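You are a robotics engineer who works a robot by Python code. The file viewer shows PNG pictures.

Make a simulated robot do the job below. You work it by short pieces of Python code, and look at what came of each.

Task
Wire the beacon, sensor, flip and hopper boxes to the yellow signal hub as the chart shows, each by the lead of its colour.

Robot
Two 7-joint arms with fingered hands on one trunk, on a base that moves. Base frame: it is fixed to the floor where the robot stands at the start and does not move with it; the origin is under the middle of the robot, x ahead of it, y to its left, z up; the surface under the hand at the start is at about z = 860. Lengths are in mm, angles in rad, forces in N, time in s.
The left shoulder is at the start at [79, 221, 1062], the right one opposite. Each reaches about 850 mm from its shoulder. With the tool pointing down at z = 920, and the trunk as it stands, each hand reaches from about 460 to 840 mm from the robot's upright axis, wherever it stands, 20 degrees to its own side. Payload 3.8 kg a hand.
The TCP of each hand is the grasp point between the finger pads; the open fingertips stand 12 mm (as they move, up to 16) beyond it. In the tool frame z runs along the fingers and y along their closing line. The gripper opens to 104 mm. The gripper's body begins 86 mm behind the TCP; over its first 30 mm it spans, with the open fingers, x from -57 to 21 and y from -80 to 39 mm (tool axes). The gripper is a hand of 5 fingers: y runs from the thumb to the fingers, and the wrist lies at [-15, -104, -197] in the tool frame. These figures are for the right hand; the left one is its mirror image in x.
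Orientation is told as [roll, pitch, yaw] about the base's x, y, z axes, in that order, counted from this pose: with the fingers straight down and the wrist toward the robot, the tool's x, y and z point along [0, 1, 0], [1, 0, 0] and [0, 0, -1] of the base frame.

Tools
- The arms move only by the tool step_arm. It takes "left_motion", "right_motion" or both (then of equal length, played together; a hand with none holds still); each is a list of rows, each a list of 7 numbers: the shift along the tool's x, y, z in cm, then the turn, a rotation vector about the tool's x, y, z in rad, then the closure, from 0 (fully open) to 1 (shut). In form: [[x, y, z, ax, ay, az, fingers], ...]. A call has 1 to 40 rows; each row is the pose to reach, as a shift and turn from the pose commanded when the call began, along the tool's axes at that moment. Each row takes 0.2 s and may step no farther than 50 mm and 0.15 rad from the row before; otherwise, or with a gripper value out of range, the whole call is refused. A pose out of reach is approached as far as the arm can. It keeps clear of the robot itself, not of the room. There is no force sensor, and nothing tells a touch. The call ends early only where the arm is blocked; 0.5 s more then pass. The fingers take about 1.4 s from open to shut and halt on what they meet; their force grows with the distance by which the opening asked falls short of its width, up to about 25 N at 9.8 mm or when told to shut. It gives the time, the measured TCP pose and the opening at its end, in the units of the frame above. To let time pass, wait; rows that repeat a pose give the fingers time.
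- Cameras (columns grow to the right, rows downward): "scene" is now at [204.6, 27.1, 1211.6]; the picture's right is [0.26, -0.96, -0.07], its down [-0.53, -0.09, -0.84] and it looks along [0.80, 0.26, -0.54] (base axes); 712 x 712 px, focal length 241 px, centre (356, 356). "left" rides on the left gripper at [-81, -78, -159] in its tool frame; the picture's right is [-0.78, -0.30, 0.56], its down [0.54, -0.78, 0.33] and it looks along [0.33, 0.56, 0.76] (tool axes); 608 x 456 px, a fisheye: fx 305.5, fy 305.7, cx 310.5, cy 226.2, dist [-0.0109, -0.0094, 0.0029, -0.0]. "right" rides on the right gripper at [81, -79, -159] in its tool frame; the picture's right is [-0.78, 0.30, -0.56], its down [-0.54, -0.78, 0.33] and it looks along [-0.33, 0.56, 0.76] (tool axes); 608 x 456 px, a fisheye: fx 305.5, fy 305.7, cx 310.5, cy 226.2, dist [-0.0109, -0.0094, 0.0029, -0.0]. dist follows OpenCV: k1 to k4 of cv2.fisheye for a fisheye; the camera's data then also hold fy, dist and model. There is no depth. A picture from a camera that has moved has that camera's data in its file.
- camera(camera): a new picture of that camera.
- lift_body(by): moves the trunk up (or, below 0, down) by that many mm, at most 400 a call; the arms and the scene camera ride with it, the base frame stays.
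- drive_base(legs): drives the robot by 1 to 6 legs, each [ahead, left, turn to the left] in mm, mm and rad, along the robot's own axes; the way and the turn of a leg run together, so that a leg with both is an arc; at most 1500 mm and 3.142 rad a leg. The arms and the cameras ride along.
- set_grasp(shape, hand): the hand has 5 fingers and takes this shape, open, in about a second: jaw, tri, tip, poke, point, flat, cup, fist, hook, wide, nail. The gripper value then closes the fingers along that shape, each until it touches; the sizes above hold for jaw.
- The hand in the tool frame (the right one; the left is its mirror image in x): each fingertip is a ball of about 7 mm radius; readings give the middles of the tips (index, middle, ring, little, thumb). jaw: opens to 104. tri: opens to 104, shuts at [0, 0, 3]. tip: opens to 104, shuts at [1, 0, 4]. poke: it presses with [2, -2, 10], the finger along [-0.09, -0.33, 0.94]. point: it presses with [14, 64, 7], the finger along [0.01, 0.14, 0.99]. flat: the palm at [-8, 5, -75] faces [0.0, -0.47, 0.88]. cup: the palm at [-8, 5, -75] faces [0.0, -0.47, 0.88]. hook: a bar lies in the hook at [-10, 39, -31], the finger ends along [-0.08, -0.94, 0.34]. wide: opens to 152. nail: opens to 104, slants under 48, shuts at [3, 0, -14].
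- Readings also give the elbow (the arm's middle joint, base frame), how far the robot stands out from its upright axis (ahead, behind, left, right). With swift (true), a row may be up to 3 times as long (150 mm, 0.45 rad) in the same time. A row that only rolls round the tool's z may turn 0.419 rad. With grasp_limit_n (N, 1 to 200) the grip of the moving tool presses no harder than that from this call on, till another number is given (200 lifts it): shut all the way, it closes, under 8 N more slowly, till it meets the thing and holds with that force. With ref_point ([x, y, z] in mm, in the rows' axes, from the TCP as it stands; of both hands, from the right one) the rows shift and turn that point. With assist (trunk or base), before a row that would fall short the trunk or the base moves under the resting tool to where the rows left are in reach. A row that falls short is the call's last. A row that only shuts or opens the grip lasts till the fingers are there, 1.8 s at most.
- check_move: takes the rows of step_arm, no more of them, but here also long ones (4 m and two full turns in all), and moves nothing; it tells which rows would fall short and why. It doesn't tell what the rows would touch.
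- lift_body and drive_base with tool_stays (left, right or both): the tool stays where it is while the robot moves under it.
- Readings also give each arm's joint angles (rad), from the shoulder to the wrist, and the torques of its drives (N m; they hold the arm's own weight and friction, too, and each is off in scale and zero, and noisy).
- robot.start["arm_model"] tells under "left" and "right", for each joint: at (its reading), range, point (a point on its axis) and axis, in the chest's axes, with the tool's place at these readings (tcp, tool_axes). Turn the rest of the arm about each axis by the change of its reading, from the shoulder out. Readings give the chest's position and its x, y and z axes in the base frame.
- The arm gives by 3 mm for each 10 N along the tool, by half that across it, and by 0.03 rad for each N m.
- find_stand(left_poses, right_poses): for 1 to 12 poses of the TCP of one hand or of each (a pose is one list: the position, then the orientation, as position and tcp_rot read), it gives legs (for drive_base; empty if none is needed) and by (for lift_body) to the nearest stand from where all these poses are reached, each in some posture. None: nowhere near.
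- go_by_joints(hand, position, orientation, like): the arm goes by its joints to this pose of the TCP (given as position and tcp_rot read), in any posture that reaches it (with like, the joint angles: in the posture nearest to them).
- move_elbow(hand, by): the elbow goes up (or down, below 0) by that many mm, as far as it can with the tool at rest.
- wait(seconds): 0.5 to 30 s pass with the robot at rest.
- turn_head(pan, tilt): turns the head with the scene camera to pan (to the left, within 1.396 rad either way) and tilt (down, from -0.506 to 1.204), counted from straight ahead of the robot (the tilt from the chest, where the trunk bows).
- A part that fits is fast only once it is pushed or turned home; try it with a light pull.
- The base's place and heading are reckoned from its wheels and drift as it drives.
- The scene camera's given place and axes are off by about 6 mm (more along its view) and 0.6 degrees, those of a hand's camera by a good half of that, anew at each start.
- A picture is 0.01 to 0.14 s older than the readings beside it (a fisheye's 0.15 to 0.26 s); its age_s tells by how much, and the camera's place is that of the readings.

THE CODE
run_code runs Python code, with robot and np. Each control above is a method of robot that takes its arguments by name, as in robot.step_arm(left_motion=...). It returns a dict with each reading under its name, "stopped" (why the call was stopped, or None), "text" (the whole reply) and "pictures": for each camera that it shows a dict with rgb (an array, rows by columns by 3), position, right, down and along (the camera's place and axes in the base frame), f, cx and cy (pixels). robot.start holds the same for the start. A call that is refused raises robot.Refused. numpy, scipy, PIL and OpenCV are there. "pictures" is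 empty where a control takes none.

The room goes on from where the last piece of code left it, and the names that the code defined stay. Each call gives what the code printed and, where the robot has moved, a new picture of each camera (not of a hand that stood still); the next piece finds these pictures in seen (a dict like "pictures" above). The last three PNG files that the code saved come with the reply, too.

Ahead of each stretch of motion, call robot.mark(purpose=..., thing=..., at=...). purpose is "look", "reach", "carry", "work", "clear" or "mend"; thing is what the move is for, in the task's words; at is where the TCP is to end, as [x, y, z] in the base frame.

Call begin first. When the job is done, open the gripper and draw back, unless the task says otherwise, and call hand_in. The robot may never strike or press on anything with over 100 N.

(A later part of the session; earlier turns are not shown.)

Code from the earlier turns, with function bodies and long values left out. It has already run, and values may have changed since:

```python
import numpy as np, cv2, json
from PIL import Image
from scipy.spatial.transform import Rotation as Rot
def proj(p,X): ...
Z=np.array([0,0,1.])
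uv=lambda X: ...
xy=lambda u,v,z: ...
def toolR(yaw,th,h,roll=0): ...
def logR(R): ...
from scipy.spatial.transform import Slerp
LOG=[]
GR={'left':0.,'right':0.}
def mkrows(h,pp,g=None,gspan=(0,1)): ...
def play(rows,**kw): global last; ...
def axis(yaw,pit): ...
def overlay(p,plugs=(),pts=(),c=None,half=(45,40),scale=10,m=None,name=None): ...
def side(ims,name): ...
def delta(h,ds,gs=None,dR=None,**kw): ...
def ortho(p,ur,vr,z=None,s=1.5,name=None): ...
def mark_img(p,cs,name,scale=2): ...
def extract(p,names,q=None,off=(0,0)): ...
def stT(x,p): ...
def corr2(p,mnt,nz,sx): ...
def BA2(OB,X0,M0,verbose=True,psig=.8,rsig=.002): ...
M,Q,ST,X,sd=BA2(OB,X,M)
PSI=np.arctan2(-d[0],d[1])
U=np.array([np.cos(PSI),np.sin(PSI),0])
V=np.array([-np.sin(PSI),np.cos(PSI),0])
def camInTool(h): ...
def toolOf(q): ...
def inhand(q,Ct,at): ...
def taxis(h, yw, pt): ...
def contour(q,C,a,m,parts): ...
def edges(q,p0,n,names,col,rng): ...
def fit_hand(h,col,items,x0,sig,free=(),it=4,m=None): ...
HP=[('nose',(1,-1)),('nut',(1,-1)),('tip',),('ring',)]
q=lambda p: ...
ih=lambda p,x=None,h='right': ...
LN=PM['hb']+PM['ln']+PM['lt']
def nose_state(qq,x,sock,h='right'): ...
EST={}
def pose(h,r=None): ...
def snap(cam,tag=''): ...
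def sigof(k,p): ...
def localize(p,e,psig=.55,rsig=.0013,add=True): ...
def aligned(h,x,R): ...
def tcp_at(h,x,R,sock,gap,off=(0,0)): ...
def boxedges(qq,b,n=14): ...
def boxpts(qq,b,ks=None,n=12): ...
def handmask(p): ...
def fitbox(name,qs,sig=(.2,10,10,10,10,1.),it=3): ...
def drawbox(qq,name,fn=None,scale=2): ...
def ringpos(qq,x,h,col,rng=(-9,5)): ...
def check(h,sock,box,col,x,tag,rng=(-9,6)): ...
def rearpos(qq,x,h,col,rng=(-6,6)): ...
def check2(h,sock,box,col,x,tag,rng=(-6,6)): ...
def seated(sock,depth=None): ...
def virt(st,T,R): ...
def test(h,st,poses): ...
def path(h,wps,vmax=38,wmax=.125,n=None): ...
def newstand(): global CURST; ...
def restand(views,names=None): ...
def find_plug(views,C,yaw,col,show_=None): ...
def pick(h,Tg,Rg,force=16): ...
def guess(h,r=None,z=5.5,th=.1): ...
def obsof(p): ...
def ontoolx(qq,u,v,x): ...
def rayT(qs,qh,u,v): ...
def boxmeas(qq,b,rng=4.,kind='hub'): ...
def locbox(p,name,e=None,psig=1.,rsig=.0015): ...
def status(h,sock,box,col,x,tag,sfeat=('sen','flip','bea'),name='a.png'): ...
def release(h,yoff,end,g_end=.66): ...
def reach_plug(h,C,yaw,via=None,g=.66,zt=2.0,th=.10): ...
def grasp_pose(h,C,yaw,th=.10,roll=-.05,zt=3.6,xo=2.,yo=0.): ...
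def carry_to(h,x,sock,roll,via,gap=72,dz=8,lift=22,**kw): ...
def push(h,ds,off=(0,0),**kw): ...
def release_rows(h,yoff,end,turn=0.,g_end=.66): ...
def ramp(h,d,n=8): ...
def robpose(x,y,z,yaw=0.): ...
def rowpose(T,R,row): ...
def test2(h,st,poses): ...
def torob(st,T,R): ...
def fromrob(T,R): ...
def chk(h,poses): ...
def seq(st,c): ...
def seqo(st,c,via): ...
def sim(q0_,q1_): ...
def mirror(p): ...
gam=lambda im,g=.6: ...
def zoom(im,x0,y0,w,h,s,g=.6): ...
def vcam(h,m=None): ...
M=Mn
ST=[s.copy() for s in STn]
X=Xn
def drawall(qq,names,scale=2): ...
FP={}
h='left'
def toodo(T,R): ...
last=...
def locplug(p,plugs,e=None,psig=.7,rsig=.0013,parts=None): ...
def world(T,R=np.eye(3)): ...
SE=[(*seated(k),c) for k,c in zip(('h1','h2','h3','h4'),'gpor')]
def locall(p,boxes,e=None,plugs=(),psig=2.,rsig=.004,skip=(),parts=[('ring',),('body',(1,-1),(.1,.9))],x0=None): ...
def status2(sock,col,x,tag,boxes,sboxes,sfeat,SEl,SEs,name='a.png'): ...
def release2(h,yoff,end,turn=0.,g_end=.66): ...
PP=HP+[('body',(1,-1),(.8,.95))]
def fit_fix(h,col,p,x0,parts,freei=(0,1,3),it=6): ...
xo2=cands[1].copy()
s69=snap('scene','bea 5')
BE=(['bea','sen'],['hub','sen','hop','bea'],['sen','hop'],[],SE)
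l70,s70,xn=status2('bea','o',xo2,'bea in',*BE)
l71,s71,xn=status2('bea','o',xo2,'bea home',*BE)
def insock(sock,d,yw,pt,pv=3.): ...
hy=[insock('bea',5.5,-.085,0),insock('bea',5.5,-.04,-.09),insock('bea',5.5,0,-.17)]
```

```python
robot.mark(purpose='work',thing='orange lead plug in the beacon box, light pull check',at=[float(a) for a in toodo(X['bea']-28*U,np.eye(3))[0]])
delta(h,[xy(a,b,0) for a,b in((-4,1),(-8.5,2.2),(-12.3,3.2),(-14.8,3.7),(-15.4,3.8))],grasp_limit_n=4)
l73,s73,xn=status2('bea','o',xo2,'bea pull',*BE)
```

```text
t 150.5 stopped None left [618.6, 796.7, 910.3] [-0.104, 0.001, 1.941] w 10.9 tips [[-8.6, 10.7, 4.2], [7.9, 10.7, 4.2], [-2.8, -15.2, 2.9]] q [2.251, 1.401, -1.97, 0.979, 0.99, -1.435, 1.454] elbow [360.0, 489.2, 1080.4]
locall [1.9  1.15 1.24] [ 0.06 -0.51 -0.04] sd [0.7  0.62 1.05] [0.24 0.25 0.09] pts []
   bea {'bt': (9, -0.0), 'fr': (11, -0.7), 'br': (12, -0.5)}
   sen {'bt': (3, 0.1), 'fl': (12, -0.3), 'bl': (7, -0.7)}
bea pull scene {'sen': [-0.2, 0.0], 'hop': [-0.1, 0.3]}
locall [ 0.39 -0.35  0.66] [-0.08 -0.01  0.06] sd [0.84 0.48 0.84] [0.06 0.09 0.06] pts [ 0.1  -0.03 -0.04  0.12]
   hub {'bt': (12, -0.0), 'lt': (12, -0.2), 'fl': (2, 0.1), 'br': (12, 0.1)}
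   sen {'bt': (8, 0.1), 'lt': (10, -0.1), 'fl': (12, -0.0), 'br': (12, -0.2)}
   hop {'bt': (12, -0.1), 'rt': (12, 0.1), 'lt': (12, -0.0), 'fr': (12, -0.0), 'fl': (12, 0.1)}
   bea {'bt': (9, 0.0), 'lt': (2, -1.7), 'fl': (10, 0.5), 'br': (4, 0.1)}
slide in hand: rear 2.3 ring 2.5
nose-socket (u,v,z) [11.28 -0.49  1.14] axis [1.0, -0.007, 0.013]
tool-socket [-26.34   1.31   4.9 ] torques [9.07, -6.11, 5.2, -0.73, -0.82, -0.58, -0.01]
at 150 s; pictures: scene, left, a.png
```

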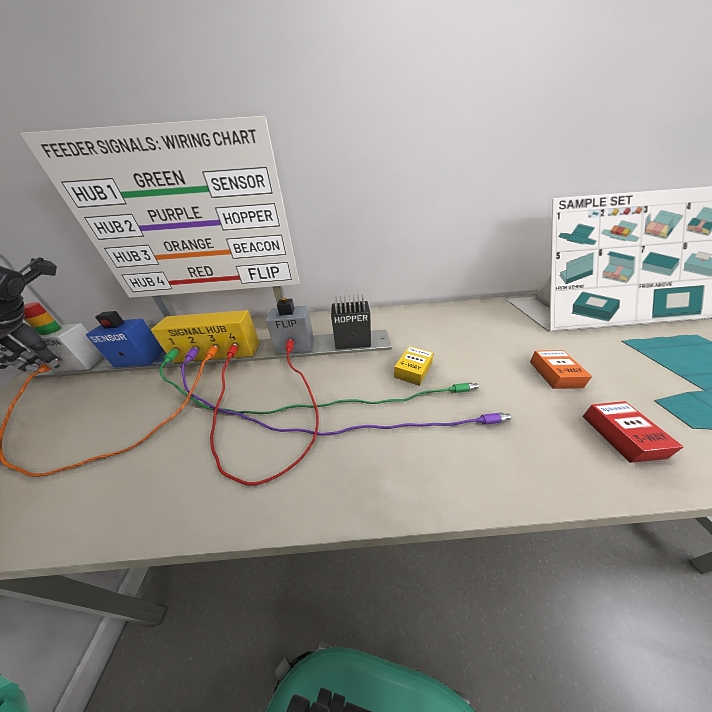

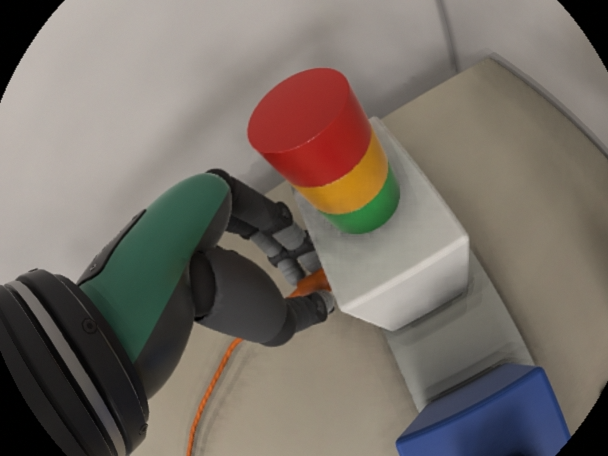

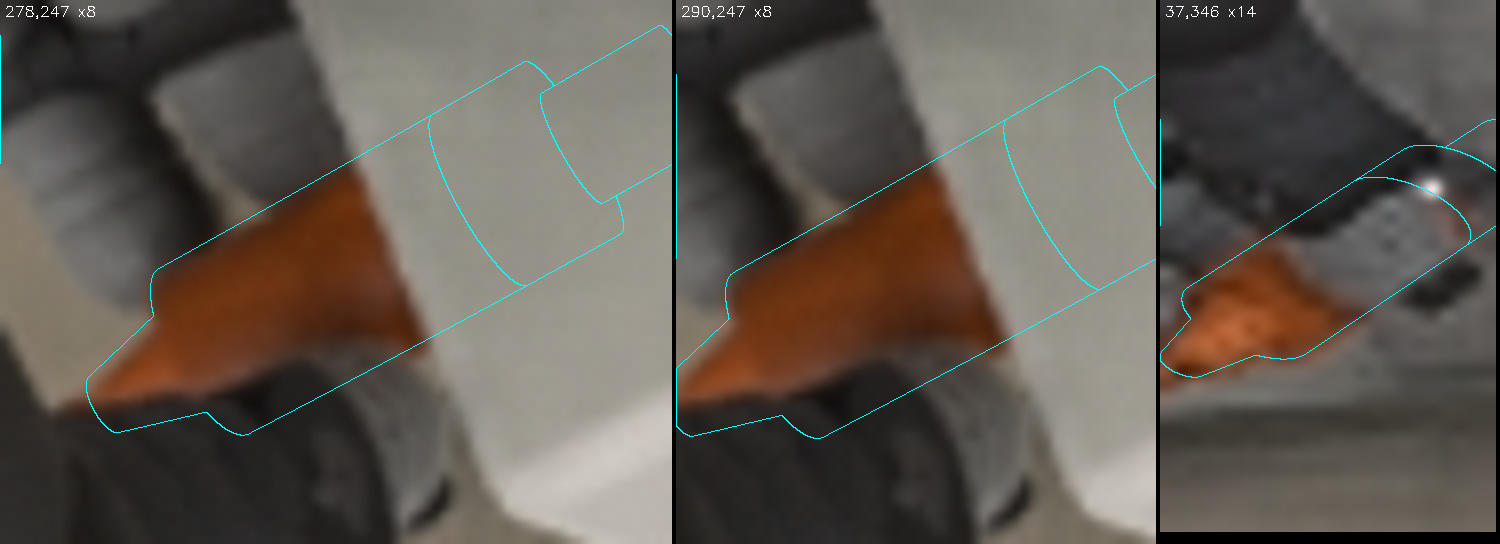

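```python
T,R=pose(h);robot.mark(purpose='clear',thing='orange lead plug in the beacon box',at=[float(a) for a in toodo(T+xy(-66,-22,58),R)[0]])
rows=release2(h,-2.0,(-66,-20,58),-.08);print(robot.check_move(left_motion=rows)['text'][:30]);play({h:rows})
l74=snap('left','bea left');s74=snap('scene','bea left');v74=snap('right','bea left')
locall(l74,['bea','sen'],None,psig=2.5,rsig=.003);locall(s74,['hub','sen','hop'],extract(s74,['sen','hop'],q=q(s74)),SE,psig=1.,rsig=.002)
side([overlay(q(l74),[seated('bea')],half=(42,34),scale=8),overlay(q(s74),[seated('bea')],half=(22,19),scale=14)],'a.png')
ortho(q(s74),(490,960),(-480,560),s=1.4,name='b.png');
for c in 'gp': FP[c]=find_plug([s74],*FP[c],c);find_plug([v74],*FP[c],c)
```

```text
every row is in reach
left fin
t 153.3 stopped None left [565.2, 750.0, 970.6] [-0.099, -0.003, 1.869] w 32.9 tips [[-9.4, 23.5, 5.1], [7.7, 24.6, 4.5], [0.5, -26.7, 2.9]] q [2.41, 1.667, -1.799, 1.398, 0.805, -1.71, 1.347] elbow [288.3, 492.9, 1056.3]
locall [3.68 0.68 0.04] [ 0.38 -0.07 -0.05] sd [0.66 0.65 0.43] [0.18 0.16 0.07] pts []
   bea {'bt': (7, 0.2), 'lt': (5, -0.4), 'fl': (12, -0.0), 'br': (12, -0.5)}
   sen {'bt': (3, 0.5), 'lt': (12, -0.3), 'fr': (6, 0.1), 'fl': (12, 0.3)}
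bea left scene {'sen': [-0.2, -0.1], 'hop': [0.0, 0.3]}
locall [ 0.31 -0.05  0.49] [-0.08 -0.02  0.04] sd [0.79 0.5  0.8 ] [0.06 0.08 0.06] pts [ 0.16  0.06 -0.05  0.06]
   hub {'bt': (12, -0.0), 'lt': (12, -0.2), 'fl': (3, -0.3), 'br': (12, 0.0)}
   sen {'bt': (8, -0.1), 'lt': (10, -0.1), 'fl': (12, 0.1), 'br': (12, -0.1)}
   hop {'bt': (12, 0.0), 'rt': (12, 0.1), 'lt': (12, 0.2), 'fr': (12, -0.0), 'fl': (12, 0.1)}
plug [ 749.07 -350.94  869.22] yaw-table -1.512 err 0.103
plug [ 749.99 -349.33  869.22] yaw-table -1.505 err 0.113
plug [ 676.03 -370.18  869.22] yaw-table -1.54 err 0.102
plug [ 676.96 -368.32  869.22] yaw-table -1.514 err 0.122
at 153 s; pictures: scene, left, a.png, b.png
```

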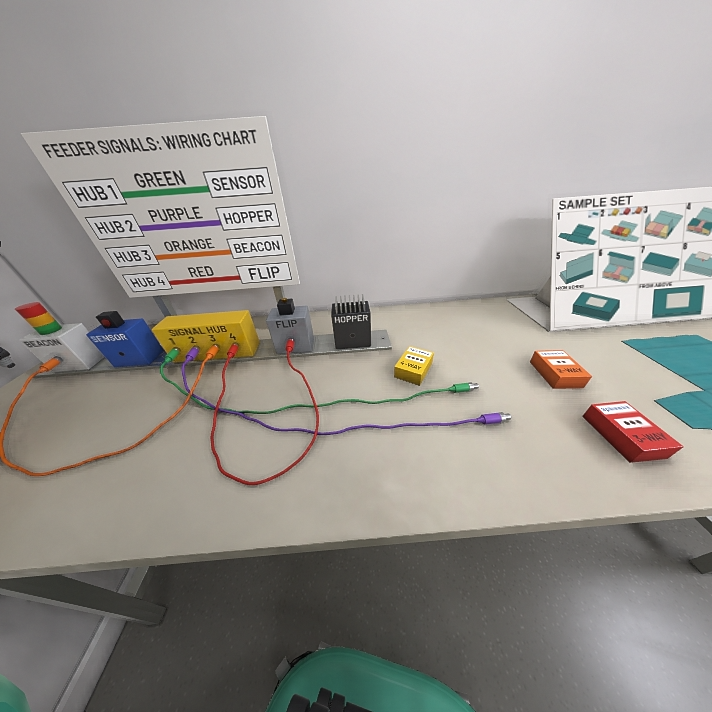

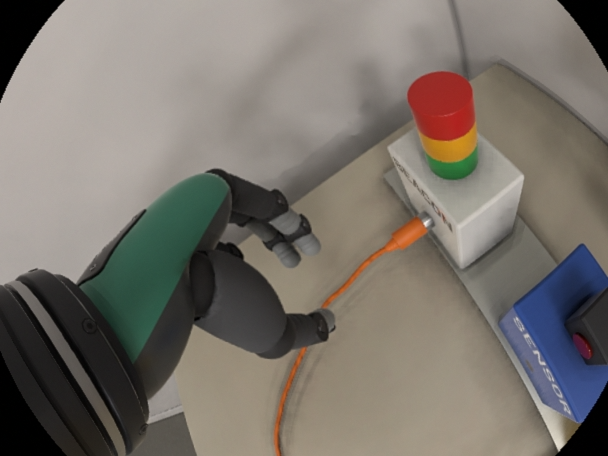

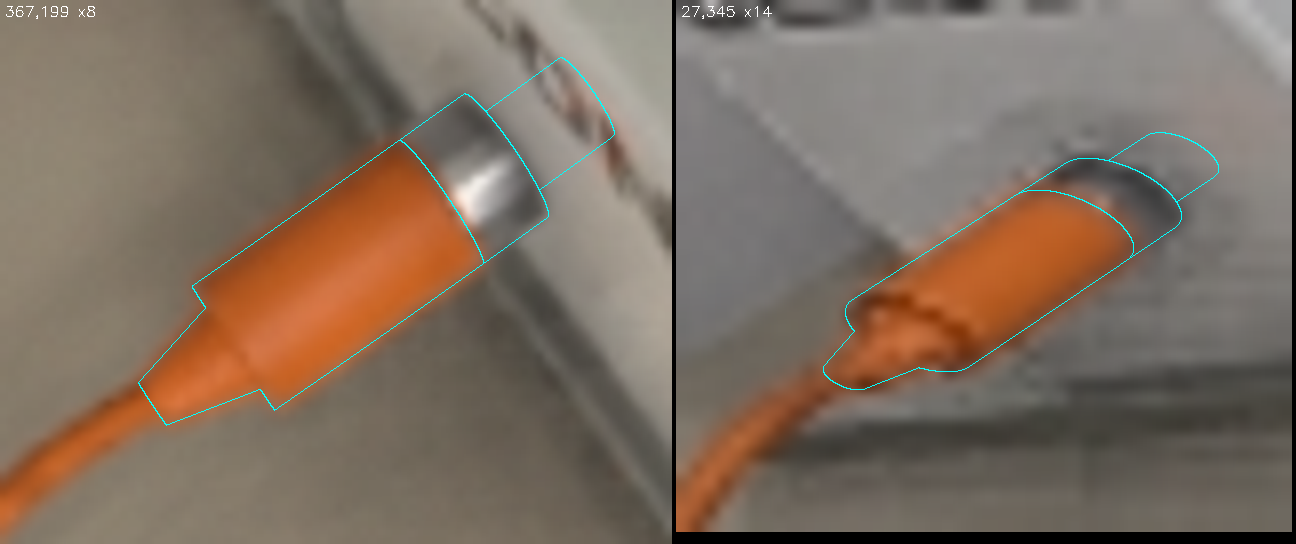

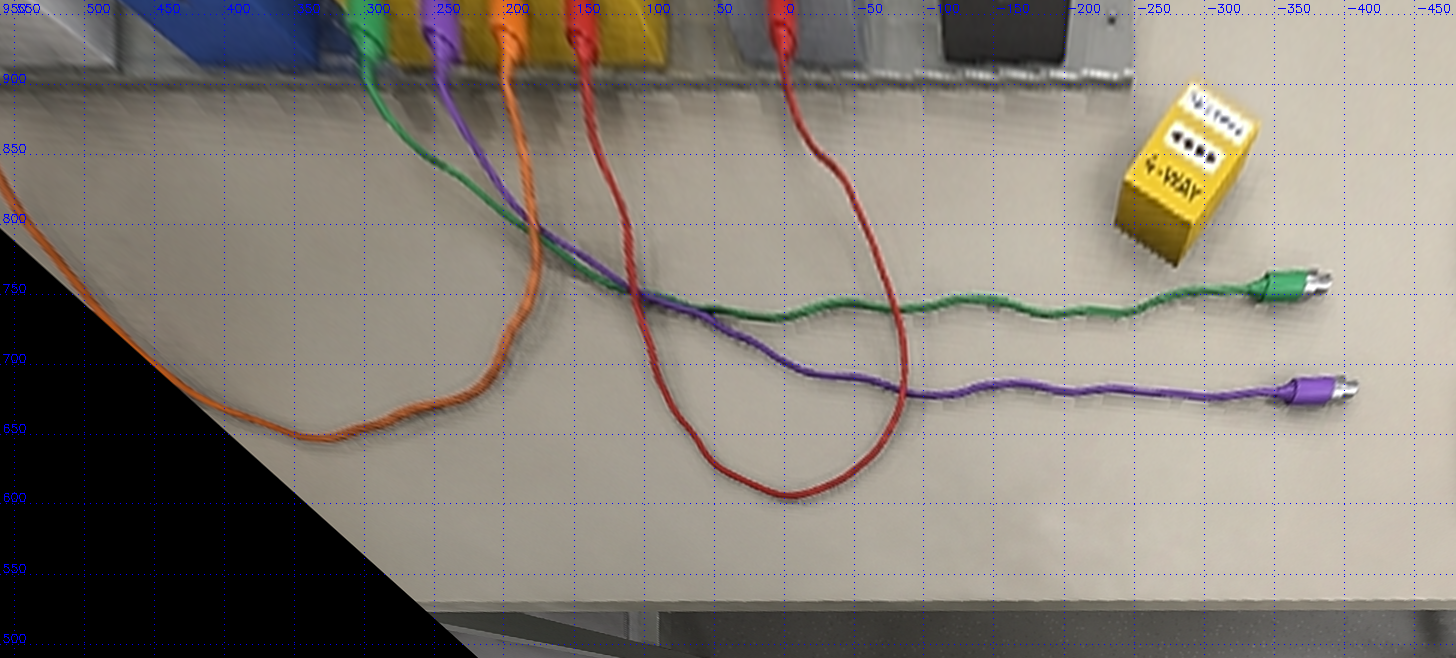

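```python
import re,ast
def cmdpose(h):
    def tips(row):
        t=robot.check_move(**{h+'_motion':[[float(a) for a in row]+[GR[h]]]})['text'];m=re.search(r'fingertips at the last pose[^\[]*(\[\[.*?\]\])',t);return np.array(ast.literal_eval(m.group(1)))
    t0=tips([0]*6);A=[]
    for i in range(3):
        d=np.zeros(6);d[i]=150;A.append((tips(d)-tips(-d)).mean(0)/3000)
    R=Rot.from_matrix(np.array(A).T).as_matrix();T=(t0-np.array(last[h+'_fingertips'])@R.T).mean(0);return T,R
print(robot.check_move(left_motion=[[0,0,0,0,0,0,GR[h]]])['text'])
Tc,Rc=cmdpose(h);Tr,Rr=pose(h,last);print(Tc,Tr,logR(Rc@Rr.T)*57.3,uv(world(Tc,Rc)[0]),uv(pose(h)[0]),logR(world(Tc,Rc)[1]@pose(h)[1].T)*57.3)
```

```text
every row is in reach
left fingertips at the last pose, as now bent (base frame): [[567.0, 777.0, 965.0], [551.0, 773.0, 964.0], [538.0, 736.0, 1021.0], [527.0, 732.0, 1027.0], [573.0, 727.0, 966.0]]
[564.87 751.83 968.97] [565.2 750.  970.6] [-0.2  -0.21 -0.28] [805.15 483.17 968.97] [807.29 483.27 970.33] [-0.64 -0.16 -0.17]
at 153 s; pictures: scene
```

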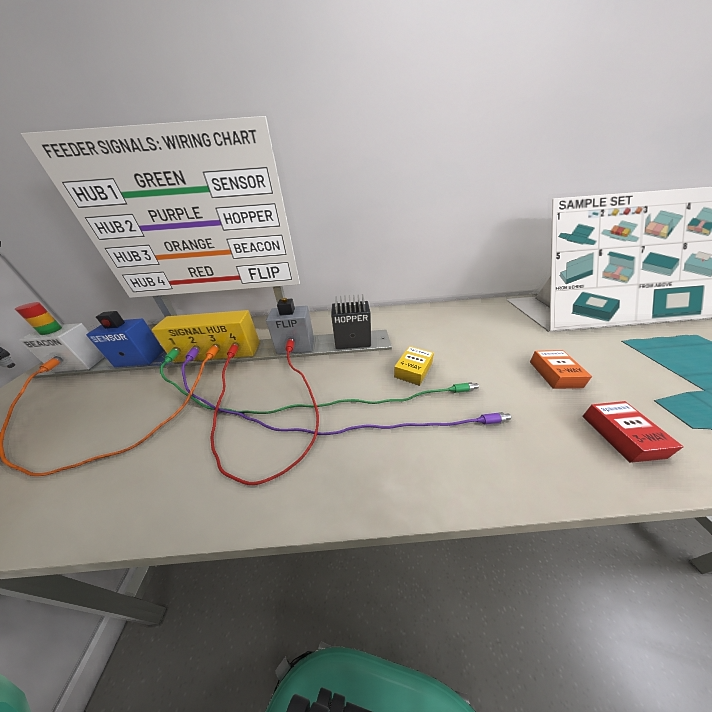

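```python
def usecmd(h):
    T,R=world(*cmdpose(h));EST[h]=(last,T+1.3*U,R)
usecmd(h)
C,yw=FP['g'];Tg,Rg=grasp_pose(h,C,yw,zt=3.2,yo=-.5)
robot.mark(purpose='reach',thing='green lead, free plug',at=[float(a) for a in toodo(Tg,Rg)[0]])
T,R=pose(h);sl=Slerp([0,1],Rot.from_matrix([R,Rg]))
r=reach_plug(h,C,yw,[(xy(790,200,985),sl(.28).as_matrix()),(xy(755,-100,990),sl(.66).as_matrix())],g=.66,zt=3.2)
if r:
    l75=snap('left','gR low');s75=snap('scene','gR low');print('raw',uv(pose(h)[0]),'reading',uv(world(*pose(h,last))[0]),'aim',uv(Tg+[0,0,26]))
    PF=[('tip',),('ring',),('body',(1,-1),(.3,.95))]
    locall(l75,['flip','hop'],None,[(FP[c][0],axis(FP[c][1],0),c) for c in 'g'],psig=1.5,rsig=.004,parts=PF);print('loc',uv(pose(h)[0]),logR(pose(h)[1]@Rg.T)*57.3)
    C2,yw2=find_plug([l75],C,yw,'g','a.png')
```

```text
t 158.9 stopped None left [826.6, -40.2, 897.6] [-0.098, -0.043, 0.449] w 32.9 tips [[-8.9, 25.3, 5.6], [7.7, 24.6, 4.5], [0.5, -26.7, 2.9]] q [2.128, 0.14, -1.819, 1.611, 1.175, -1.445, 1.892] elbow [592.8, 241.5, 1144.3]
raw [ 747.13 -349.38  898.67] reading [ 747.08 -348.96  897.6 ] aim [ 749.45 -348.92  898.42]
locall [-0.82 -2.59  0.92] [ 0.52 -0.38 -0.02] sd [0.89 0.45 1.62] [0.19 0.24 0.09] pts []
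   flip {'bt': (8, -0.3), 'lt': (3, 0.4), 'br': (5, 1.0)}
   hop {'bt': (2, -0.6), 'lt': (3, 0.8), 'fl': (3, 1.7), 'br': (8, 0.1)}
loc [ 747.38 -350.56  900.8 ] [0.67 0.11 0.07]
plug [ 749.11 -351.01  869.22] yaw-table -1.52 err 0.119
at 159 s; pictures: scene, left, a.png
```

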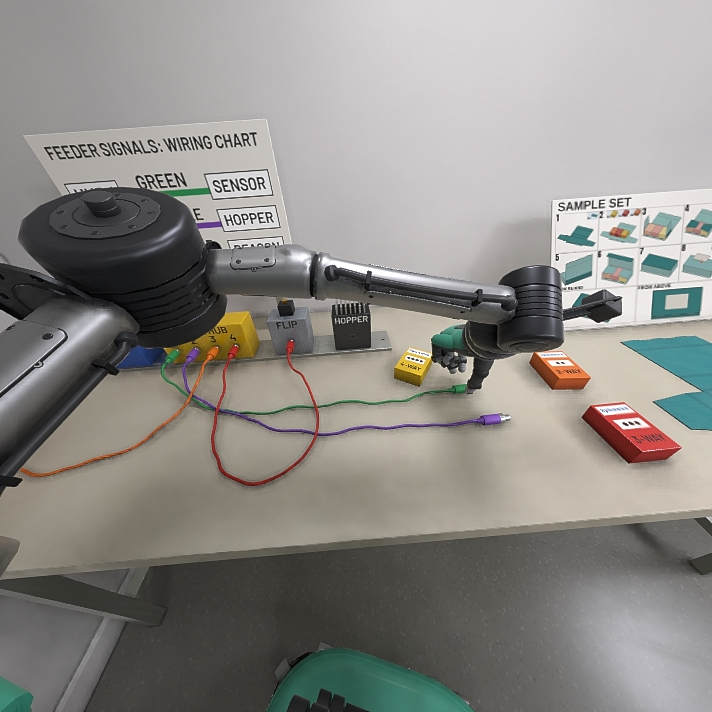

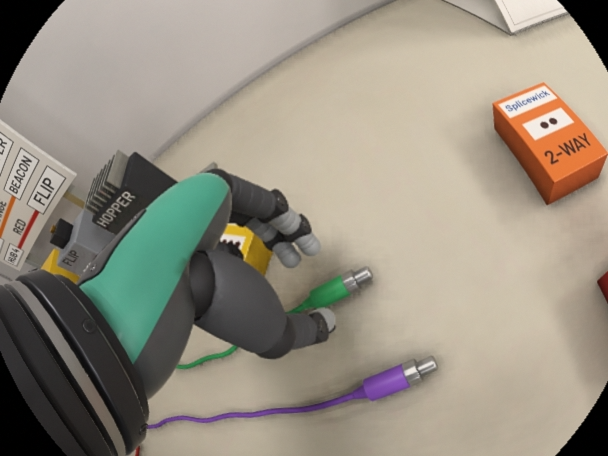

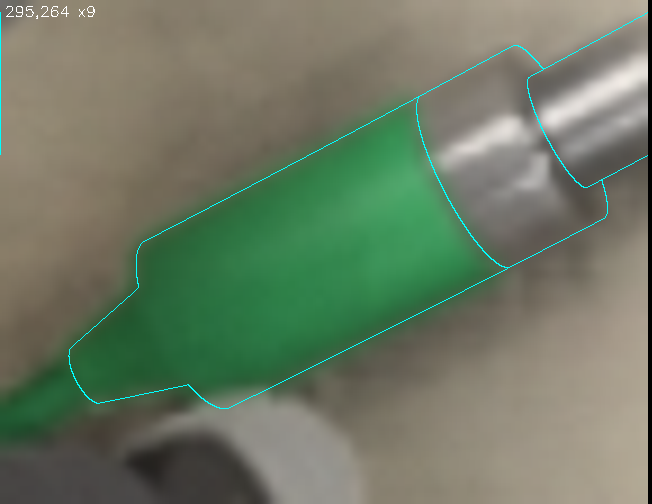

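```python
Q[id(l75)]=corr2(l75,M['left'],np.zeros(6),ST[5]);EST[h]=(last,)+toolOf(q(l75))
C2,yw2=find_plug([l75],C,yw,'g');T,R=pose(h);Tg,Rg=grasp_pose(h,C2,yw2,zt=3.7,yo=-.5);print(uv(T),uv(Tg),logR(Rg@R.T))
assert abs(T[2]-Tg[2]-25.7)<1 and np.linalg.norm((T-Tg)[:2])<4
pick(h,Tg,Rg)
l76=snap('left','gR shut');T,R=pose(h);print('raw',uv(T),'reading',uv(world(*pose(h,last))[0]),last['left_joint torques'])
x0=guess(h,z=4.2);print(x0,R.T@(C2-T))
cands=[]
for z0,pt in((4.2,.1),(3.,.16),(5.8,.1)):
    xx,e,rr,nm=fit_fix(h,'g',l76,np.r_[-2.01,x0[1],z0,0.011,pt],PP);print(xx.round(3),round(e,2),uv(ih(l76,xx,h)[0]));cands.append(xx)
side([overlay(q(l76),[ih(l76,xx,h)],c=(325,280),half=(48,36),scale=5) for xx in cands],'a.png')
```

```text
plug [ 747.69 -350.79  869.22] yaw-table -1.517 err 0.118
[ 747.13 -349.38  898.67] [ 748.08 -348.76  872.92] [-0.   -0.   -0.01]
t 161.5 stopped None left [828.8, -40.3, 874.2] [-0.099, -0.055, 0.439] w 6.9 tips [[-9.1, 9.6, 5.0], [9.1, 10.9, 3.5], [1.2, -14.3, 2.8]] q [2.11, 0.131, -1.866, 1.62, 1.141, -1.403, 1.927] elbow [594.2, 242.1, 1139.4]
raw [ 746.56 -350.37  873.07] reading [ 749.08 -349.88  874.2 ] [16.07, 0.61, 7.02, -1.35, -0.61, -0.18, 0.06]
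[-2.   -2.03  4.2   0.    0.1 ] [-0.08  0.9   3.93]
[-0.01 -6.11  4.2   0.23  0.1 ] 1.64 [ 740.71 -351.1   868.57]
[-0.68 -6.62  3.    0.26  0.16] 1.65 [ 740.17 -351.67  869.8 ]
[ 0.81 -3.53  5.8   0.03  0.1 ] 1.7 [ 743.34 -350.3   867.04]
at 161 s; pictures: scene, left, a.png
```

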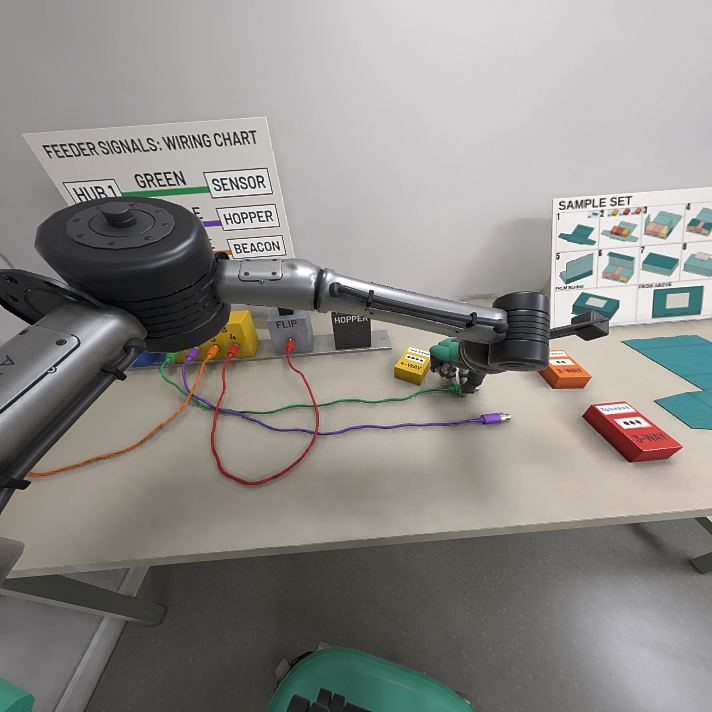

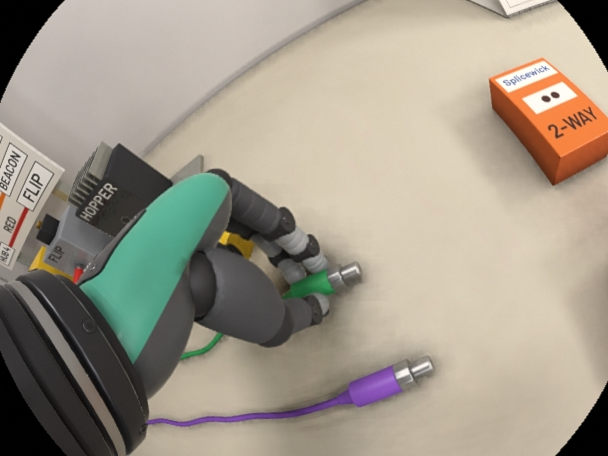

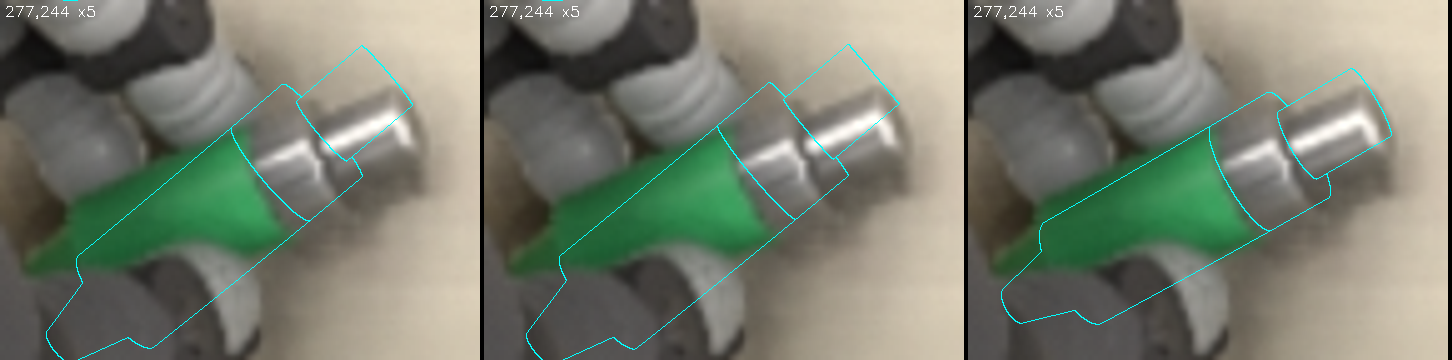

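```python
s76=snap('scene','gR shut');v76=snap('right','gR shut');PG=[(FP['p'][0],axis(FP['p'][1],0),'p')]
locall(s76,['hop','flip'],extract(s76,['hop'],q=q(s76)),PG,psig=1.,rsig=.002,parts=PF);locall(v76,[],None,PG,psig=1.,rsig=.002,parts=PF);locall(l76,[],None,PG,psig=1.2,rsig=.001,parts=PF)
cands=[]
PP2=HP+[('body',(1,),(.05,.95)),('body',(-1,),(.8,.95))]
for z0,y0,pt in((4.2,-.13,.1),(2.5,-.07,.2),(.5,0.01,.3)):
    xx,e,rr,nm=fit_fix(h,'g',l76,np.r_[-1.2,-2.2,z0,y0,pt],PP2);print(xx.round(3),round(e,2),uv(ih(l76,xx,h)[0]),{k:rr[np.array(nm)==k].tolist() for k in dict.fromkeys(nm)});cands.append(xx)
Image.fromarray(np.vstack([np.hstack([overlay(q(p),[ih(l76,xx,h)],c=proj(q(p),ih(l76,cands[0],h)[0]+8*ih(l76,cands[0],h)[1]),half=hf,scale=sc) for xx in cands]) for p,hf,sc in((l76,(48,30),5),(s76,(20,12),12),(v76,(24,15),10))])).save('a.png')
```

```text
gR shut scene {'hop': [0.0, 0.0]}
locall [ 0.01 -0.3   0.63] [-0.09 -0.01  0.06] sd [0.65 0.79 0.79] [0.09 0.09 0.08] pts [-0.14  0.22]
   hop {'bt': (4, 0.1), 'rt': (6, 0.2), 'lt': (6, 0.0), 'fr': (12, 0.0), 'fl': (12, 0.1)}
   flip {'bt': (6, 0.2), 'lt': (9, -0.2), 'fl': (6, -0.1), 'br': (10, -0.1)}
locall [ 0.42 -0.15  0.08] [-0.01 -0.05 -0.02] sd [0.88 0.81 0.96] [0.09 0.1  0.11] pts []
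locall [ 0.74 -0.14  0.56] [-0. -0.  0.] sd [0.87 0.56 1.28] [0.06 0.06 0.06] pts []
[-0.12 -3.2   4.2  -0.09  0.1 ] 0.64 [ 744.37 -351.21  869.3 ] {'nose': [0.0, 0.0, 0.0, 0.0, -0.0, -0.0, -0.0, -0.0], 'nut': [0.0, -0.5, -0.0, 0.4, 0.3, 0.1, -0.0, 0.1], 'tip': [0.1, -0.1, -0.2, -0.2, 0.1], 'ring': [0.3, 0.0, -0.1, 0.0, 0.0, -0.2, 0.2], 'body': [-0.0, -0.0, 0.0, -0.7, -0.2, -0.1, 0.2, 0.7]}
[ 0.15 -3.91  2.5  -0.05  0.2 ] 1.3 [ 743.55 -350.82  870.93] {'nose': [0.0, 0.0, 0.0, 0.0, -0.0, 0.1, 0.1, 0.0], 'nut': [0.0, -0.0, -0.6, -0.2, 0.4, 0.1, -0.0, 0.1], 'tip': [1.0, 1.0, -1.6, -0.0, 1.0], 'ring': [0.4, -0.1, -0.4, -0.4, -0.4, -0.3, 0.3], 'body': [-0.0, 0.1, 0.0, -0.4, -0.2, -0.1, 0.1, 0.5]}
[ 0.15  0.45  0.5  -0.11  0.3 ] 0.97 [ 747.79 -350.41  873.14] {'nose': [-0.1, 0.2, 0.3, 0.9, -0.1, -0.0, -0.0, -0.0], 'nut': [-0.5, -0.3, -0.4, -0.2, -0.3, 0.1, 0.1, 0.1], 'tip': [0.4, 0.0, -0.6, 0.1, -0.0], 'ring': [0.0, 0.7, 0.6, -0.0, -0.2, -0.1, -0.1], 'body': [0.8, -0.0, -0.7, 0.0, 0.1, 0.1, 0.0, -0.0]}
at 161 s; pictures: a.png
```

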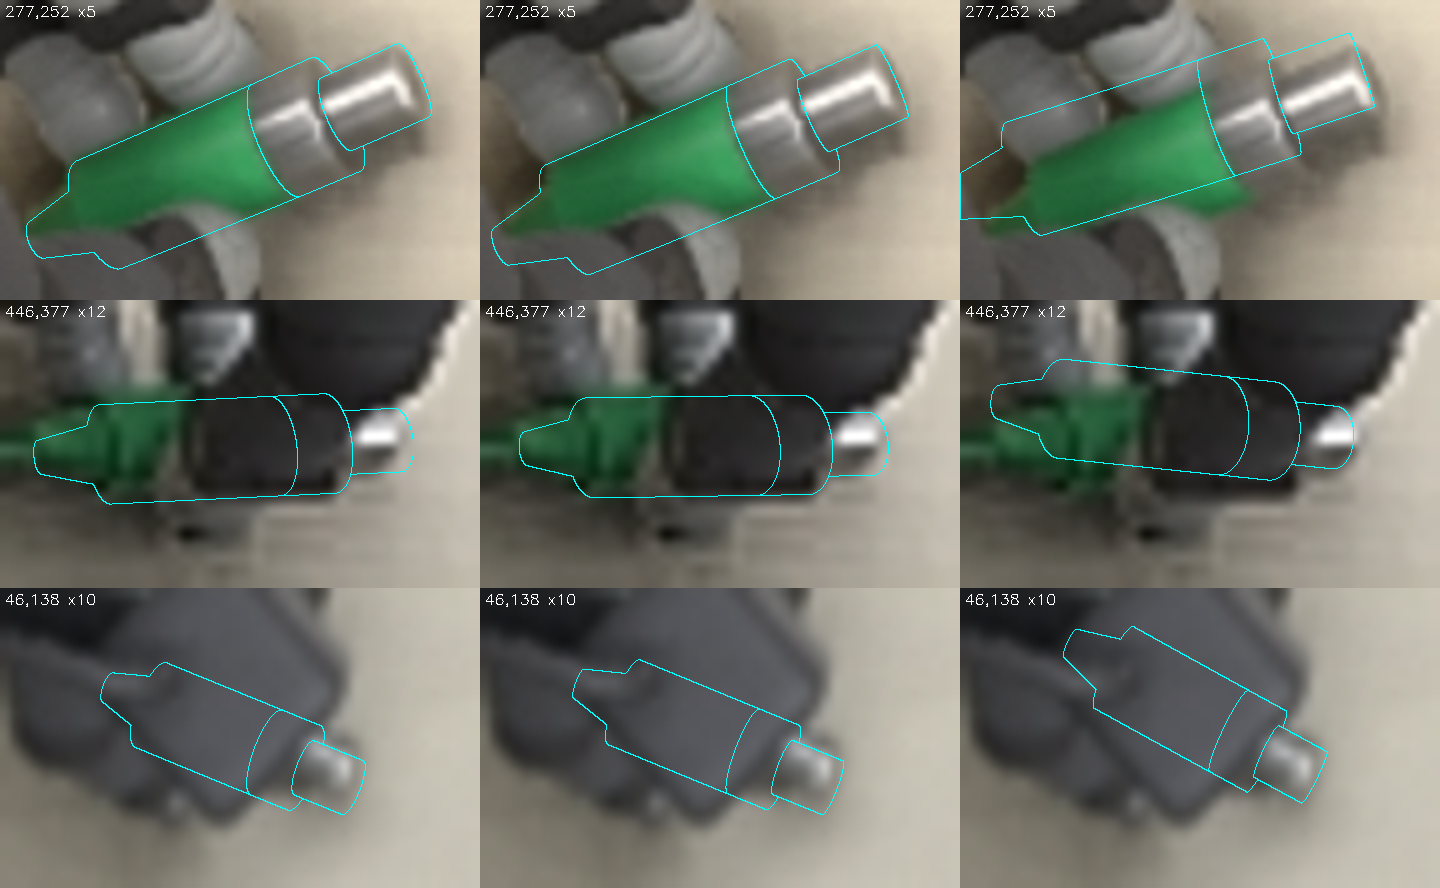

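```python
xg=cands[0].copy();usecmd(h)
robot.mark(purpose='carry',thing='green lead, free plug, to the sensor box',at=[float(a) for a in toodo(X['sen']-33*U,np.eye(3))[0]])
r,Ri=carry_to(h,xg,'sen',0.,[((728,-305,965),.08),((742,-100,1005),.36),((780,190,985),.76),((786,325,945),.96)],vmax=34)
if r:
    l77=snap('left','sen 72');s77=snap('scene','sen 72');print(last['left_joint torques'])
```

```text
NOT MOVED left hand would fall short: row 20, 21, 22, 23, 24, 25 (row 20: joint 1, 6 at its end (1 is at the shoulder); short by 11.0 mm and 0.017 rad; another posture of the arm reaches the last pose; with assist the robot looks for a place from which the rows are in reach)
left fingertips at the last pose, as now bent (base frame): [[604.0, 652.0, 914.0], [587.0, 646.0, 913.0], [575.0, 620.0, 974.0], [565.0, 613.0, 979.0], [605.0, 627.0, 915.0]]
at 161 s; pictures: scene
```

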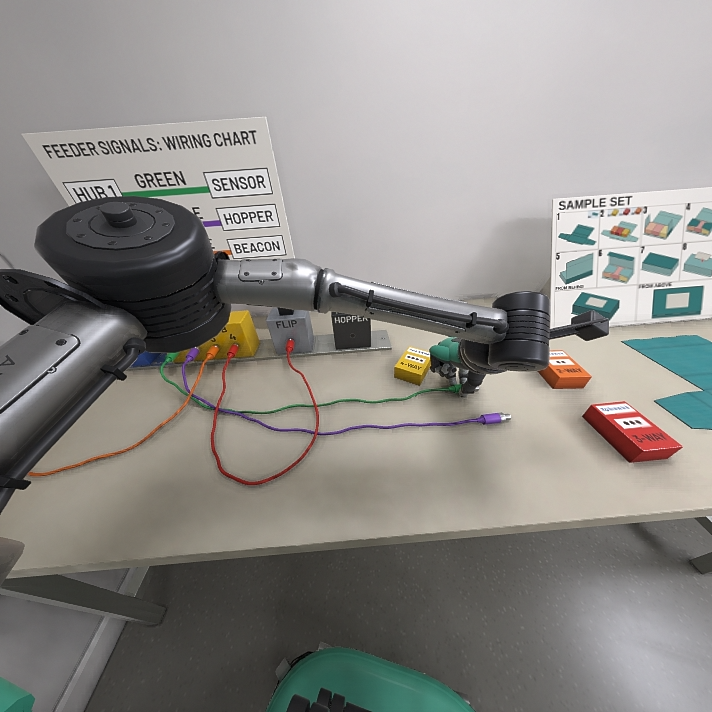

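```python
def plan_carry(h,x,sock,roll,via,gap=72,dz=8,lift=22,vmax=34,extra=()):
    Ri=aligned(h,x,toolR(PSI+np.pi/2,.10,h,roll));T,R=pose(h);sl=Slerp([0,1],Rot.from_matrix([R,Ri]))
    T1=tcp_at(h,x,Ri,sock,gap)+[0,0,dz]
    pp=path(h,[(T+[0,0,lift],R)]+[(xy(*p_),sl(f).as_matrix()) for p_,f in via]+[(T1,Ri)],vmax)
    rows=mkrows(h,pp);rows2=mkrows(h,pp+[(tcp_at(h,x,Ri,sock,g_),Ri) for g_ in extra])
    return rows,Ri,robot.check_move(**{h+'_motion':rows2})['text'].split('\n')[0]
for roll,via in ((0,[((728,-305,965),.06),((750,-100,1000),.3),((797,200,980),.68),((795,330,945),.93)]),
                 (0,[((728,-305,965),.06),((755,-100,995),.28),((800,190,972),.6),((797,325,942),.9)]),
                 (.1,[((728,-305,965),.06),((750,-100,1000),.3),((797,200,980),.68),((795,330,945),.93)]),
                 (.1,[((728,-305,965),.06),((755,-100,995),.28),((800,190,972),.6),((797,325,942),.9)])):
    rows,Ri,t=plan_carry(h,xg,'sen',roll,via,extra=(5,-30));print(roll,len(rows),t[:200])
```

```text
0 28 every row is in reach
0 28 every row is in reach
0.1 28 every row is in reach
0.1 28 every row is in reach
at 161 s; pictures: scene
```

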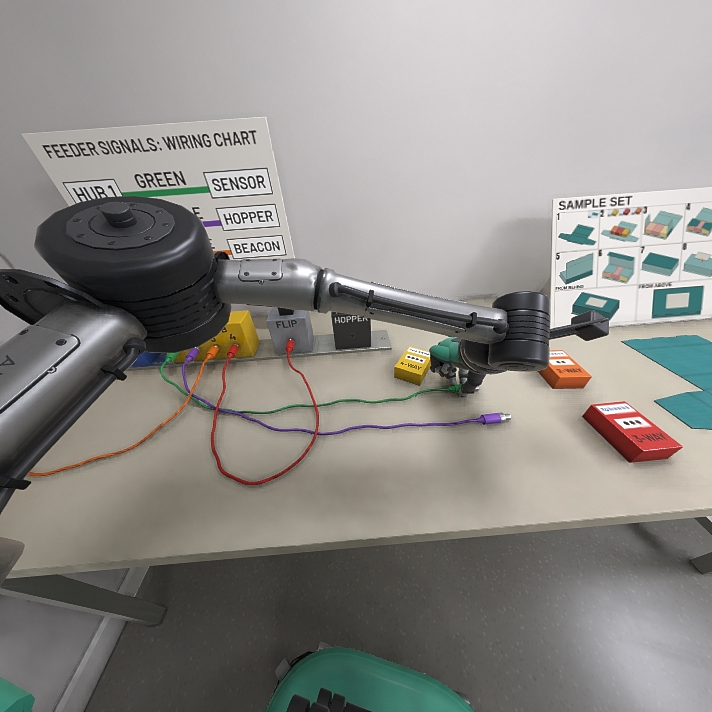

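```python
rows,Ri,t=plan_carry(h,xg,'sen',0.,[((728,-305,965),.06),((755,-100,995),.28),((800,190,972),.6),((797,325,942),.9)]);print(t)
play({h:rows})
l77=snap('left','sen 72');s77=snap('scene','sen 72');print(last['left_joint torques'])
```

```text
every row is in reach
t 167.5 stopped None left [598.7, 640.0, 917.8] [-0.101, 0.003, 2.049] w 6.2 tips [[-9.0, 8.6, 5.4], [9.3, 9.7, 3.5], [1.2, -14.3, 2.8]] q [2.224, 1.644, -1.801, 1.728, 0.915, -1.906, 1.89] elbow [292.5, 495.8, 1055.7]
[8.47, -5.78, 8.26, 0.95, -0.81, -0.12, 0.02]
at 168 s; pictures: scene, left
```

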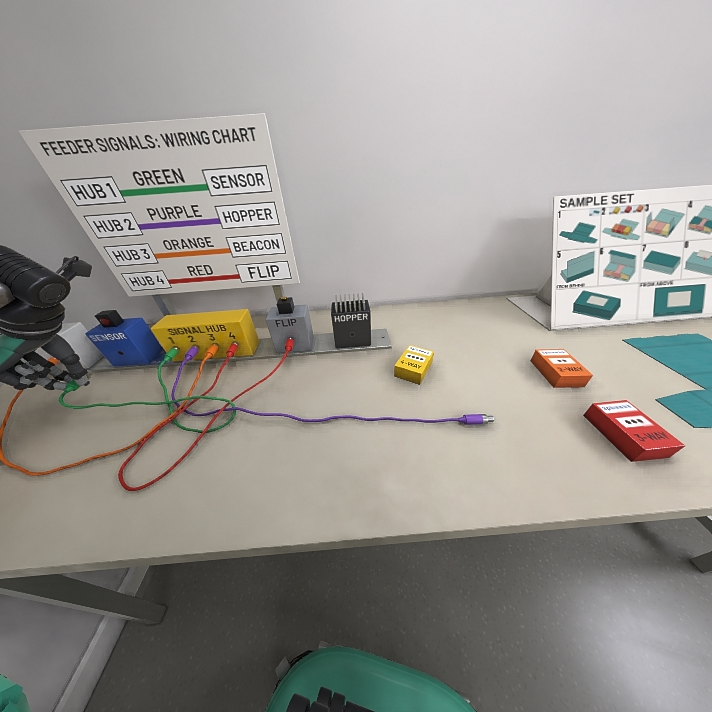

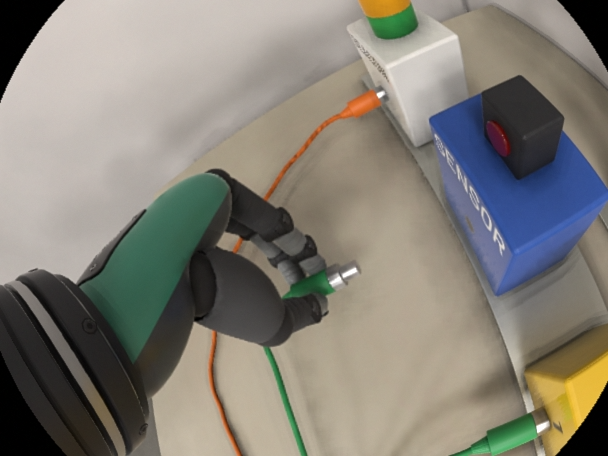

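```python
print('aim',uv(tcp_at(h,xg,Ri,'sen',72)+[0,0,8]),'reading',uv(world(*pose(h,last))[0]),'cam raw',uv(toolOf(q(l77))[0]))
SB=[(*seated('bea'),'o')]
locall(l77,['sen','bea','hub'],None,SB+SE[:1],psig=2.5,rsig=.004);e77=extract(l77,['sen'],q=q(l77))
locall(s77,['hub','sen','hop','flip'],extract(s77,['sen','hop'],q=q(s77)),SE,psig=1.,rsig=.002)
T,R=pose(h);print(uv(T),logR(R@Ri.T))
cands=[]
for z0,y0,pt in((4.2,-.07,.05),(4.2,-.07,.1),(4.2,-.05,.15)):
    xx,e,rr,nm=fit_fix(h,'g',l77,np.r_[-.3,-3.2,z0,y0,pt],PP2);print(xx.round(3),round(e,2),{k:rr[np.array(nm)==k].tolist() for k in dict.fromkeys(nm)});nose_state(q(l77),xx,'sen',h);cands.append(xx)
Image.fromarray(np.vstack([np.hstack([overlay(q(p),[ih(l77,xx,h)],c=proj(q(p),ih(l77,cands[1],h)[0]+8*ih(l77,cands[1],h)[1]),half=hf,scale=sc) for xx in cands]) for p,hf,sc in((l77,(48,30),5),(s77,(20,14),12))])).save('a.png')
ortho(q(s77),(490,960),(-480,560),s=1.4,name='b.png');
```

```text
aim [796.04 366.07 917.96] reading [794.06 366.87 917.8 ] cam raw [792.4  365.14 917.69]
locall [ 3.82  2.91 -0.11] [-0.05  0.11  0.04] sd [0.51 0.42 0.3 ] [0.13 0.17 0.05] pts []
   sen {'bt': (5, 0.2), 'lt': (12, -0.1), 'fl': (5, -0.1), 'br': (11, -0.3)}
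   bea {'bt': (7, -0.0), 'lt': (3, -0.1), 'fl': (8, -0.0), 'br': (9, 0.1)}
   hub {}
sen 72 left {'sen': [-10.9, 1.1]}
sen 72 scene {'sen': [-0.3, -0.0], 'hop': [0.0, 0.3]}
locall [ 0.29 -0.02  0.54] [-0.08 -0.01  0.03] sd [0.77 0.48 0.81] [0.05 0.08 0.06] pts [ 0.19  0.01 -0.05  0.  ]
   hub {'bt': (12, 0.0), 'lt': (12, -0.2), 'fl': (2, 0.1), 'br': (12, 0.0)}
   sen {'bt': (8, -0.0), 'lt': (11, -0.1), 'fl': (12, 0.0), 'br': (12, -0.2)}
   hop {'bt': (12, 0.0), 'rt': (12, 0.1), 'lt': (12, 0.0), 'fr': (12, 0.0), 'fl': (12, 0.0)}
   flip {'bt': (6, -0.0), 'lt': (10, 0.2), 'fl': (7, -0.2), 'br': (10, -0.1)}
[795.88 367.83 917.66] [-0. -0.  0.]
[-0.09 -3.34  4.2  -0.06  0.05] 0.94 {'nose': [-0.2, -0.0, 0.1, 0.0, -0.4, -0.3, -0.2, -0.2], 'nut': [-0.2, -0.3, -0.1, 0.4, 0.3, 0.4, 0.2, 0.1], 'tip': [-0.5, -0.4, -0.4, -0.8, -0.6], 'ring': [0.4, 0.1, 0.2, 0.3, 0.1, 0.1, 0.4], 'body': [-0.0, -0.1, 0.6, -0.5, -0.4, -0.3, 0.1, 0.2]}
nose-socket (u,v,z) [-72.22   2.6    9.31] axis [0.998, 0.031, 0.05]
[ 0.41 -3.27  4.2  -0.04  0.1 ] 0.69 {'nose': [-0.1, 0.0, 0.0, 0.0, -0.3, -0.2, -0.2, -0.2], 'nut': [-0.2, -0.2, -0.1, 0.3, 0.4, 0.4, 0.3, 0.2], 'tip': [-0.2, -0.1, 0.1, -0.3, -0.1], 'ring': [0.4, 0.0, 0.0, 0.1, -0.1, 0.0, 0.4], 'body': [-0.0, -0.1, 0.5, -0.5, -0.4, -0.2, -0.0, 0.2]}
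nose-socket (u,v,z) [-72.71   3.23   7.68] axis [0.999, 0.05, 0.001]
[ 0.79 -3.08  4.2  -0.03  0.15] 0.84 {'nose': [-0.1, 0.1, 0.1, 0.1, -0.2, -0.1, -0.1, -0.1], 'nut': [-0.2, -0.3, -0.2, 0.2, 0.4, 0.5, 0.4, 0.3], 'tip': [-0.1, 0.3, 0.5, 0.2, 0.2], 'ring': [0.2, -0.2, -0.3, -0.2, -0.4, -0.2, 0.3], 'body': [-0.0, -0.0, 0.7, -0.6, -0.4, -0.3, -0.1, 0.2]}
nose-socket (u,v,z) [-73.16   3.78   6.05] axis [0.997, 0.062, -0.049]
at 168 s; pictures: a.png, b.png
```

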